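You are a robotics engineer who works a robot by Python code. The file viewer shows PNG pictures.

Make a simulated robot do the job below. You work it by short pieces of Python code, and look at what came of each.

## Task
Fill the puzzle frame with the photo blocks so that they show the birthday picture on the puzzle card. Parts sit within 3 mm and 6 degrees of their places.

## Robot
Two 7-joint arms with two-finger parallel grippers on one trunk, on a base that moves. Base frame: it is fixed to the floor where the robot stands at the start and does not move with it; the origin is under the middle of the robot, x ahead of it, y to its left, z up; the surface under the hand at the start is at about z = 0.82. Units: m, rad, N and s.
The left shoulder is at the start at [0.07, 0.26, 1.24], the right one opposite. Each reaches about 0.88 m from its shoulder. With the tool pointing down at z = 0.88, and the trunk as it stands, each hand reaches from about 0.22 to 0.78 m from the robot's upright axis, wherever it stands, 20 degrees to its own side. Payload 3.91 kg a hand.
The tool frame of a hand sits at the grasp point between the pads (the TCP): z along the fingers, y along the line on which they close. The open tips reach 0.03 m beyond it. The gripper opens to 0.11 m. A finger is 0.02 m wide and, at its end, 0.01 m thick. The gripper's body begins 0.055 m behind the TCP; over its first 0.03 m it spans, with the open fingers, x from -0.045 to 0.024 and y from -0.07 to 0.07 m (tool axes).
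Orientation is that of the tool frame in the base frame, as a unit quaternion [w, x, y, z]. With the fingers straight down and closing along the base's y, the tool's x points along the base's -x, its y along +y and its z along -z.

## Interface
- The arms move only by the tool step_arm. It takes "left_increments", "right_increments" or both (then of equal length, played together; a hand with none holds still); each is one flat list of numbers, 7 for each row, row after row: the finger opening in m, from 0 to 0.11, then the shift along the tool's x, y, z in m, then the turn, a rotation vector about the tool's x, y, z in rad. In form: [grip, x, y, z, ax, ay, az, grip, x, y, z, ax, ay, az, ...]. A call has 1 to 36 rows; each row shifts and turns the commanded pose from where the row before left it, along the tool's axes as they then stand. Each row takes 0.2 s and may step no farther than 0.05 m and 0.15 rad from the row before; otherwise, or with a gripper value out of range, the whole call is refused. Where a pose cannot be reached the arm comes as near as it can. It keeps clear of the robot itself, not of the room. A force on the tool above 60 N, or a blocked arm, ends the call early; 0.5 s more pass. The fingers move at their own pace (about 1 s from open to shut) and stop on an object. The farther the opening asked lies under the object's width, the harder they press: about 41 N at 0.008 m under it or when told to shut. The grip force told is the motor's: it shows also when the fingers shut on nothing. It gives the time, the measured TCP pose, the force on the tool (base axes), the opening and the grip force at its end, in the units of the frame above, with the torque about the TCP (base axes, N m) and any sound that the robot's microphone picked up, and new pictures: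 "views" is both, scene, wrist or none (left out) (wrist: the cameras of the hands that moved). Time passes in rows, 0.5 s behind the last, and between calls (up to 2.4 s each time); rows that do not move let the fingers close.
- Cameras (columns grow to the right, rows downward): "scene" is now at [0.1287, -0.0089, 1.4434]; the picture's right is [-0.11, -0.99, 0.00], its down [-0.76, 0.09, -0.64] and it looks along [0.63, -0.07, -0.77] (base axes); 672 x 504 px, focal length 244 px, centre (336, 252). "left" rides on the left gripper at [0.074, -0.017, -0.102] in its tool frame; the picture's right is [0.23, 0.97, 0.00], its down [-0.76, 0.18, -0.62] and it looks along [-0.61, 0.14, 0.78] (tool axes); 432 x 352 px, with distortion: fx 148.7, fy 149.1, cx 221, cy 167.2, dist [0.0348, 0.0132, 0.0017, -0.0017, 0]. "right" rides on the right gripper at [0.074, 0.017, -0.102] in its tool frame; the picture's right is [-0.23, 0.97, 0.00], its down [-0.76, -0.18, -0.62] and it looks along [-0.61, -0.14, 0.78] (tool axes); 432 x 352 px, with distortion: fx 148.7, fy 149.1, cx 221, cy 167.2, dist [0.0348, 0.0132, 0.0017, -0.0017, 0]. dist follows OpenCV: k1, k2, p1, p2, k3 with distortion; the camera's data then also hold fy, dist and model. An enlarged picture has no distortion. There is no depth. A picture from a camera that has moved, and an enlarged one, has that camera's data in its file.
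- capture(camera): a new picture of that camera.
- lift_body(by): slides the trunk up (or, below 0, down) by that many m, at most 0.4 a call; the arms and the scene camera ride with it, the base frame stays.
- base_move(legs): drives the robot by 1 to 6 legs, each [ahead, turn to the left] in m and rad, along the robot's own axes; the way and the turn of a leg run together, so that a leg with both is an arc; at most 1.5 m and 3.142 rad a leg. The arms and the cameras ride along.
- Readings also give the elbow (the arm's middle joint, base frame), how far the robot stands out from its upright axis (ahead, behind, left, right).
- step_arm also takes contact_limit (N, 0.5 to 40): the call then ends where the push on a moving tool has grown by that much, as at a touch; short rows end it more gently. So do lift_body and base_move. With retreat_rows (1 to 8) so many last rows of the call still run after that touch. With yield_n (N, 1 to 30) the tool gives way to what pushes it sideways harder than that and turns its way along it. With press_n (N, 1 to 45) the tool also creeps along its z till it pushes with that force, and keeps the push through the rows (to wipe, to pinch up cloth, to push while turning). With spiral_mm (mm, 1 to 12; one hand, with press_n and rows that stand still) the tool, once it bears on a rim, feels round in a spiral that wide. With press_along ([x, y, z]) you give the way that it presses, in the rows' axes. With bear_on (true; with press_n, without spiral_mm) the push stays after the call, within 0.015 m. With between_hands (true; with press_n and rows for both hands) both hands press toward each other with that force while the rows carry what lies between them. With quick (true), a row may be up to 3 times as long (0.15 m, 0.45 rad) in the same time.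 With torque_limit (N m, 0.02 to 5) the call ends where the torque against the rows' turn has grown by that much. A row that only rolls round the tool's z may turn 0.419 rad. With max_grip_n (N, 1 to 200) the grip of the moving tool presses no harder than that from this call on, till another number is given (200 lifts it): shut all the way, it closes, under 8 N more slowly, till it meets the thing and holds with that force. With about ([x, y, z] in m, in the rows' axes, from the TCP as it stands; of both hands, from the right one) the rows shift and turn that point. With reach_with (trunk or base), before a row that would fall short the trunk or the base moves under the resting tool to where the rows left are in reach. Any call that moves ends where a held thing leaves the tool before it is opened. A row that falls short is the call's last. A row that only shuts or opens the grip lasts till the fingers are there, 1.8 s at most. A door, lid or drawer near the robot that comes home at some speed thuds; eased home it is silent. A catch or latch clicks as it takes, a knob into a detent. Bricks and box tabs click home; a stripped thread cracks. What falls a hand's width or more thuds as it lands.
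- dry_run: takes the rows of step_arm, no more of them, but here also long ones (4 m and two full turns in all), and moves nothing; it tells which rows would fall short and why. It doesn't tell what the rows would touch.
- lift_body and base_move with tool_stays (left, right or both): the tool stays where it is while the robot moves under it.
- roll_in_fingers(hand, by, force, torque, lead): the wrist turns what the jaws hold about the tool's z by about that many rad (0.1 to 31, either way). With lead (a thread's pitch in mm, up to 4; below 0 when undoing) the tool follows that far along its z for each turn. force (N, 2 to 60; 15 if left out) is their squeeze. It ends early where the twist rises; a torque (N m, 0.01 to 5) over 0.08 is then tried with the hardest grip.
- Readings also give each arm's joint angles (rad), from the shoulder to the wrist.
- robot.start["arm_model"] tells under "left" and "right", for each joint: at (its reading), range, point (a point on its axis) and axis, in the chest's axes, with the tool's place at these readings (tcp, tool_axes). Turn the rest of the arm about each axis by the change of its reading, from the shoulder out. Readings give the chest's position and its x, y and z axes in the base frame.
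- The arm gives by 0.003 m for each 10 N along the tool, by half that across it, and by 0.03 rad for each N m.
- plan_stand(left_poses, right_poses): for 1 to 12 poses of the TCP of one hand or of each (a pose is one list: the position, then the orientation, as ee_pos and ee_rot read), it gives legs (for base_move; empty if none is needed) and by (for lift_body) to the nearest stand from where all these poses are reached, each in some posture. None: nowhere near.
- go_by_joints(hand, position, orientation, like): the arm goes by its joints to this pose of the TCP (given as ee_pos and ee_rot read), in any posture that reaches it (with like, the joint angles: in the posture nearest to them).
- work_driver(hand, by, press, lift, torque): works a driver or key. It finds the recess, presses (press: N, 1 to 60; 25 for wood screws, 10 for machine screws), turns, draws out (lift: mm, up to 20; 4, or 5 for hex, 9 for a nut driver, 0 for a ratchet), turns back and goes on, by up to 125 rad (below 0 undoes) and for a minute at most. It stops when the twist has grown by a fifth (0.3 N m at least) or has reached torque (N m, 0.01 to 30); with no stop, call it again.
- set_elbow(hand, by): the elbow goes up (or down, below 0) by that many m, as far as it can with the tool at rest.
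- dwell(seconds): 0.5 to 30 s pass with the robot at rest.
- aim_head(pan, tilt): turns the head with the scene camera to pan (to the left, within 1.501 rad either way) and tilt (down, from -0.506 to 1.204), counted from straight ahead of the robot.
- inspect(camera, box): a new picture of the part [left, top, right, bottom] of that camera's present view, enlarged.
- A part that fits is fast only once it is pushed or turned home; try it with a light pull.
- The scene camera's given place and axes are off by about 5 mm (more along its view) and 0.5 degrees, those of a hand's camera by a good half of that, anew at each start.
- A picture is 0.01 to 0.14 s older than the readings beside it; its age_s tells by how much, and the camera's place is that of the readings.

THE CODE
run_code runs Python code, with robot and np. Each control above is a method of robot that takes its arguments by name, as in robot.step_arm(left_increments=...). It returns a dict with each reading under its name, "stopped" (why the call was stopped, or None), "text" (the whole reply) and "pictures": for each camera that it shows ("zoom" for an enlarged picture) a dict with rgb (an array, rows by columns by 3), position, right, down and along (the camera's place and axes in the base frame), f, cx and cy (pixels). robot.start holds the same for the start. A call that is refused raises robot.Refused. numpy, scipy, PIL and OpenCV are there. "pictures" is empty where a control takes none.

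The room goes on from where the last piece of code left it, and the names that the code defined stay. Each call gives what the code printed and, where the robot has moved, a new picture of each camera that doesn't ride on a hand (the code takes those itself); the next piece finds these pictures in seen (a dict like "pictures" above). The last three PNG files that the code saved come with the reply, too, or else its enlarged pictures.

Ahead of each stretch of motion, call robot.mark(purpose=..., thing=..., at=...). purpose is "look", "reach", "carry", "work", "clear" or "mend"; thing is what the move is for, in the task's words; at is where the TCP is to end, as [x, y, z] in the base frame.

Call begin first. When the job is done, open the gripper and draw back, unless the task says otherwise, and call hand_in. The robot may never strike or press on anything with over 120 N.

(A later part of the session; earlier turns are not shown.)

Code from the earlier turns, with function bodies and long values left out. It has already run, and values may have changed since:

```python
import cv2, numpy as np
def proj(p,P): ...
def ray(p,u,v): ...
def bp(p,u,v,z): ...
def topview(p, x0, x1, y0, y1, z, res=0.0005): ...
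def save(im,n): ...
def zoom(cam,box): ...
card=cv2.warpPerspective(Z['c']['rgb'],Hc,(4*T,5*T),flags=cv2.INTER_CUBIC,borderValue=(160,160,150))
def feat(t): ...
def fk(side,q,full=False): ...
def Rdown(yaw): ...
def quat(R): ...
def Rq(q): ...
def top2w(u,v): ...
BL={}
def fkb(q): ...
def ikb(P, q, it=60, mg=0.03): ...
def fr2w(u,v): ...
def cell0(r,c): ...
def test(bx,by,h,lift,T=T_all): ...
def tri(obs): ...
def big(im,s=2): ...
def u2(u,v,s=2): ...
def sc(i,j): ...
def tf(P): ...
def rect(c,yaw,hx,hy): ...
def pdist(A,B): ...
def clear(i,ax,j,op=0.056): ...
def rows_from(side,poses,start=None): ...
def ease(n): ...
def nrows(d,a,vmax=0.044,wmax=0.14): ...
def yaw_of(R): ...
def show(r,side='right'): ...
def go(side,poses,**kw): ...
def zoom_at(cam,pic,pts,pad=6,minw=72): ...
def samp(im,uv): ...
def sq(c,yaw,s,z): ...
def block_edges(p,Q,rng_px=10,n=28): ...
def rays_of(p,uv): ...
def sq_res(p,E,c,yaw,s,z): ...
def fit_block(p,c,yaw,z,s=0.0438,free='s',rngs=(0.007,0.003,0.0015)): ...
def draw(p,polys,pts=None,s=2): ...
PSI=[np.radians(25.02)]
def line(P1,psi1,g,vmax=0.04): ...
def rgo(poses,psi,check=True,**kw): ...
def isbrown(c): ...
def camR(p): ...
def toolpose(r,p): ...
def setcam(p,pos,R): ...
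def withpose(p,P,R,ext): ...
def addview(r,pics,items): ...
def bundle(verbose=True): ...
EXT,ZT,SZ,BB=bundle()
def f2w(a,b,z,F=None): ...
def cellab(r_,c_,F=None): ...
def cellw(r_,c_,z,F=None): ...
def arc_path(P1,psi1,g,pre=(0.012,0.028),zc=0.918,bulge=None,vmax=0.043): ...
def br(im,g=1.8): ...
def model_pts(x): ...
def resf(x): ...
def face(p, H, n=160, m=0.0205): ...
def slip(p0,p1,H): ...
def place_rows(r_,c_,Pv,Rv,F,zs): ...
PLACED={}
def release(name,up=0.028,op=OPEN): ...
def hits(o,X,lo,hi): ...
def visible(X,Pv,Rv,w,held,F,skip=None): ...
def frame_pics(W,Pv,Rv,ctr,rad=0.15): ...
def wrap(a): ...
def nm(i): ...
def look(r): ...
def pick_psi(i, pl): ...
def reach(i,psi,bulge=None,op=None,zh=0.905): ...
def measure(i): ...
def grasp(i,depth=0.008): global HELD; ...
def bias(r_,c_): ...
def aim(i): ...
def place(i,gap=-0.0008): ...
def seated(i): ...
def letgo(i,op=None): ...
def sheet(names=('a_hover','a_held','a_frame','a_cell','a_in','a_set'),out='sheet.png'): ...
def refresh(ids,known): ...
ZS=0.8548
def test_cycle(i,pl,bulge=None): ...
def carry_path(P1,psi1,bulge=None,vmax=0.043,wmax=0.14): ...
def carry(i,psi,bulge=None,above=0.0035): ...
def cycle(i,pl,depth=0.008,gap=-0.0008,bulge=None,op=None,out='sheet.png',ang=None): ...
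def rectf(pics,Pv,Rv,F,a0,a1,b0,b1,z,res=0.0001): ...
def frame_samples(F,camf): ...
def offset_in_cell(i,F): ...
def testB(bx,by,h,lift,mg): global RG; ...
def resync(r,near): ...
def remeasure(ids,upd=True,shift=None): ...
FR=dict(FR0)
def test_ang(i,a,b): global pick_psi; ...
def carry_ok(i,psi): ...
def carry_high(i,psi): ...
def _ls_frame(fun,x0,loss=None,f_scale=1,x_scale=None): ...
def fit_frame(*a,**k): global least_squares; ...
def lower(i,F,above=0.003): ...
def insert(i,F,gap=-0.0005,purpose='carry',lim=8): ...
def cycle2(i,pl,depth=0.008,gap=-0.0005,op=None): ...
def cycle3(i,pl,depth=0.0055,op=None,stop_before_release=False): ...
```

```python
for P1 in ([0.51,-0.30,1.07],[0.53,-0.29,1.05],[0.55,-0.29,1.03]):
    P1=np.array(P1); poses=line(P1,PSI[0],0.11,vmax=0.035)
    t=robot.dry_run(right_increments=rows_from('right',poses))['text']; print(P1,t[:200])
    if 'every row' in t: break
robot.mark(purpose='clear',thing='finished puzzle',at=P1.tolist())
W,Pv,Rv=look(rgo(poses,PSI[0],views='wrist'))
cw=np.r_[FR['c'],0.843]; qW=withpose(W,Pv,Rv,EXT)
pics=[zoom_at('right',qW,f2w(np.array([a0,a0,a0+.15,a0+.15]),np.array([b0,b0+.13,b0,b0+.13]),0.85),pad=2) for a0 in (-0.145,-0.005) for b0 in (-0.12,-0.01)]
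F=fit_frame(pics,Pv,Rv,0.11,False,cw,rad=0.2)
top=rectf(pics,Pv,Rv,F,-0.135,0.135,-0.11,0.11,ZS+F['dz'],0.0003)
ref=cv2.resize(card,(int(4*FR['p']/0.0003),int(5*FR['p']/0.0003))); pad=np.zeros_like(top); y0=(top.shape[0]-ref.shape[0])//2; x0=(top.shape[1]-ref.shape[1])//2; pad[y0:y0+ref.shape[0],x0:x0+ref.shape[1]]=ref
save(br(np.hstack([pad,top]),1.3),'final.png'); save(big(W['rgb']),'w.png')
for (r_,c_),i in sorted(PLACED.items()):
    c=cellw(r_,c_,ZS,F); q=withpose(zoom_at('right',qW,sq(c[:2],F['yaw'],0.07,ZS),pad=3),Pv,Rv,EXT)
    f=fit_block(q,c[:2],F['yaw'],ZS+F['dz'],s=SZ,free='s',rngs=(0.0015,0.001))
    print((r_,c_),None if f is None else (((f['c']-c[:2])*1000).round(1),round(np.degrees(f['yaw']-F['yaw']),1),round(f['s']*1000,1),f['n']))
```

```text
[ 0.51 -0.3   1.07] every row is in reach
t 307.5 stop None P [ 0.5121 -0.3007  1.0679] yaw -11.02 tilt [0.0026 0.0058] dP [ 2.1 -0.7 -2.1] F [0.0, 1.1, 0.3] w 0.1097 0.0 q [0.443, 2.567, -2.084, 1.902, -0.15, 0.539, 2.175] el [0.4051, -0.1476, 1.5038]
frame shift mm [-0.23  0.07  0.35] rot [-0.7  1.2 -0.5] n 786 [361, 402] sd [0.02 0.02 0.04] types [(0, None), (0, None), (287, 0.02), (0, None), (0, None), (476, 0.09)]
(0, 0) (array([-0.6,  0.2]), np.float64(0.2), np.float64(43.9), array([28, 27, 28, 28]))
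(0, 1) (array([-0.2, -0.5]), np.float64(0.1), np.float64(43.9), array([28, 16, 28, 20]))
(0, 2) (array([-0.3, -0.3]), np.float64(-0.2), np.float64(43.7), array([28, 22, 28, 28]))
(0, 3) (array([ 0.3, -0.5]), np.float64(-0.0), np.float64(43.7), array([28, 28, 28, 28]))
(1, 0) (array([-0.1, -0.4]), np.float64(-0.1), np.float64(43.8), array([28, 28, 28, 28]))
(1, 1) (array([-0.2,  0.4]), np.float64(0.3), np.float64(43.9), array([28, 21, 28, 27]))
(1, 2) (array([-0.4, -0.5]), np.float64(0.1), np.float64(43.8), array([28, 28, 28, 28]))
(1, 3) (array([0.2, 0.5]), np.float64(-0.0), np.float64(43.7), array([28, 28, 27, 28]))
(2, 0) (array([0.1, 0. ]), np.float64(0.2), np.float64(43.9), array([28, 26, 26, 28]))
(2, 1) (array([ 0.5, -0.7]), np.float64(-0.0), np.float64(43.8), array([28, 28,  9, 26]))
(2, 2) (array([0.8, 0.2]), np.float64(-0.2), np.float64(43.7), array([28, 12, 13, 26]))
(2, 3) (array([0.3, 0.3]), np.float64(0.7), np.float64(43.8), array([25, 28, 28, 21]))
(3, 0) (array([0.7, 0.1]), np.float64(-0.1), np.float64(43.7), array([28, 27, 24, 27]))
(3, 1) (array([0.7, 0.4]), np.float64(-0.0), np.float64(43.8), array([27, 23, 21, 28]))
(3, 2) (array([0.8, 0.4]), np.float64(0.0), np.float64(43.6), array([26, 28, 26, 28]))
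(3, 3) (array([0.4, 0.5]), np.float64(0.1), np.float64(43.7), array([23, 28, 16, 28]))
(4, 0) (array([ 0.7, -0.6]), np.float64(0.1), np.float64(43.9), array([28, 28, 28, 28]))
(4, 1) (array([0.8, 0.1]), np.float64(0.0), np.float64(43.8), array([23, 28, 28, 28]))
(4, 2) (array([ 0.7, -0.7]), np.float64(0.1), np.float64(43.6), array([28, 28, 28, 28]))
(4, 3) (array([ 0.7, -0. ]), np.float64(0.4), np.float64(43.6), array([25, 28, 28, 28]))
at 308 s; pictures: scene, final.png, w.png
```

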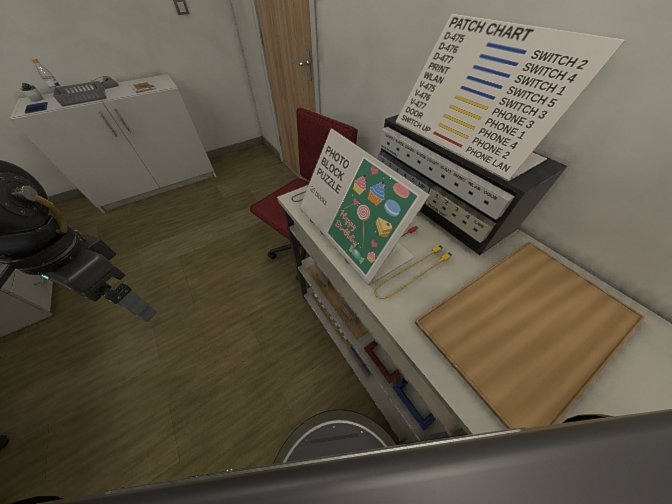

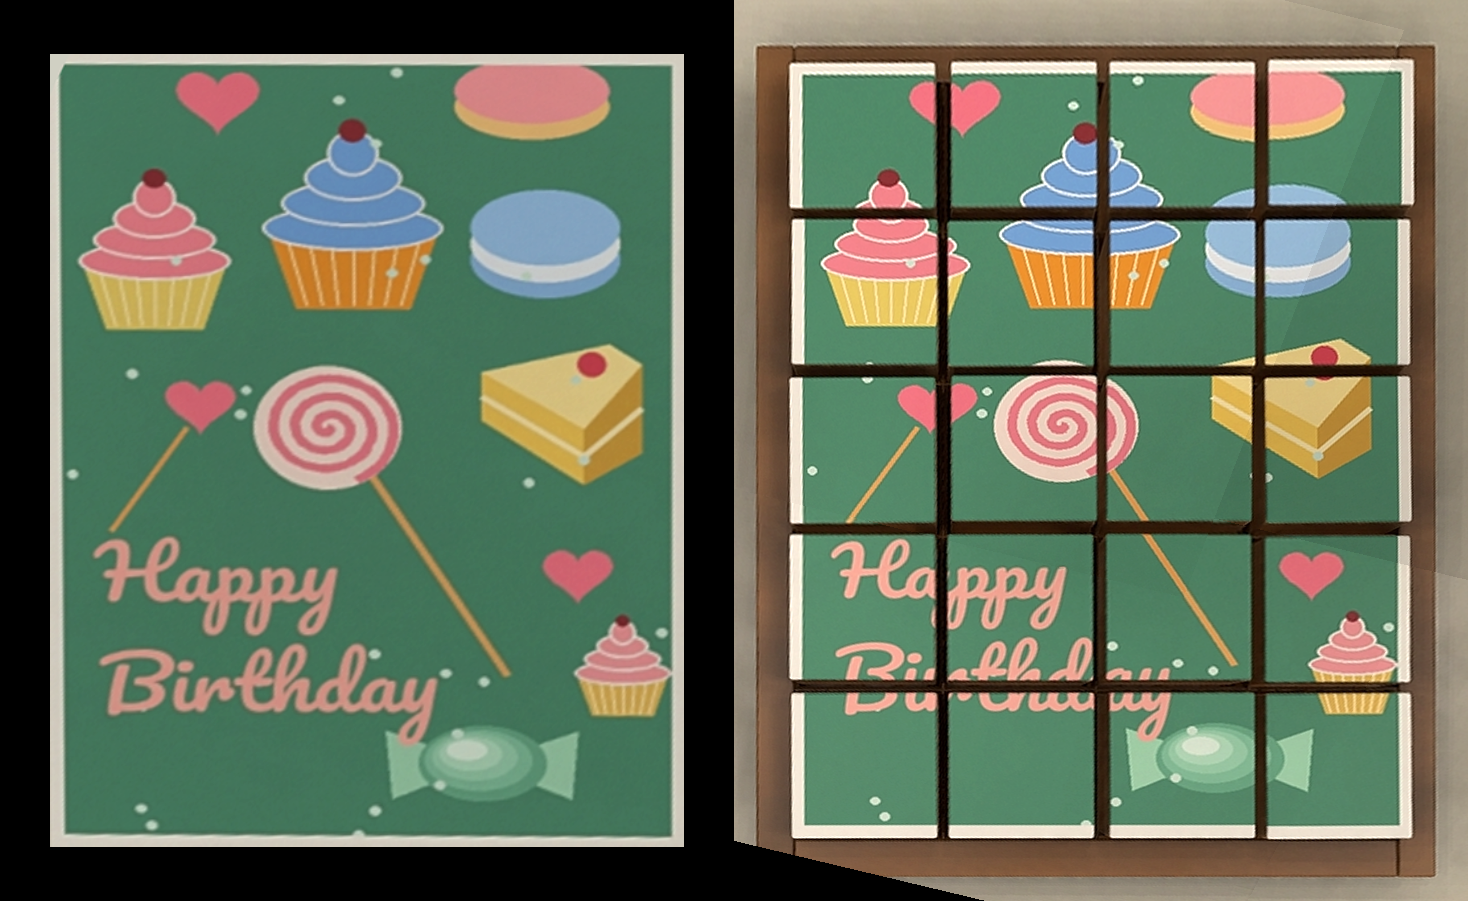

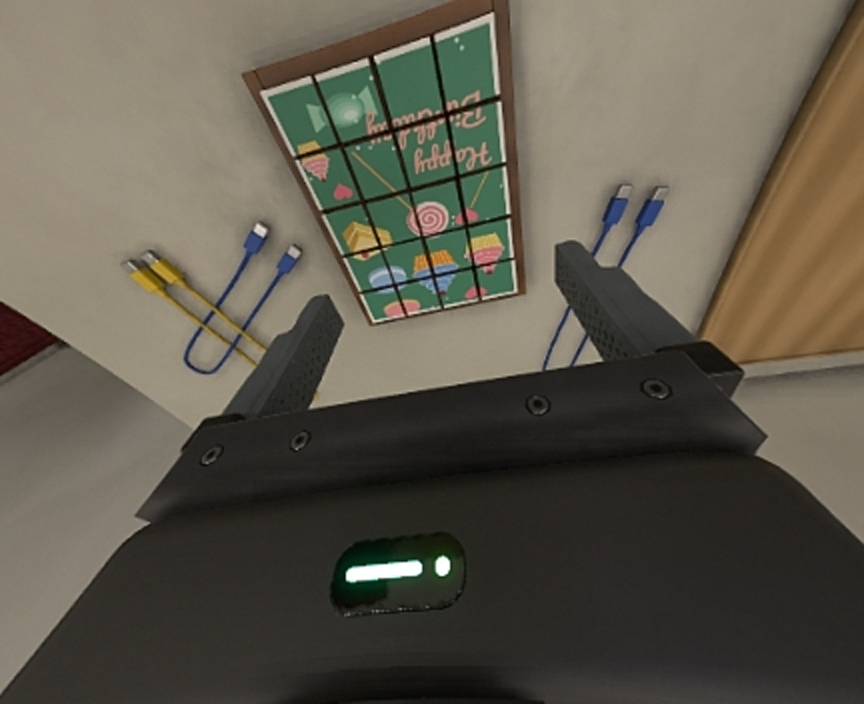

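Request:
hand_in()

```text
Handed in.
```

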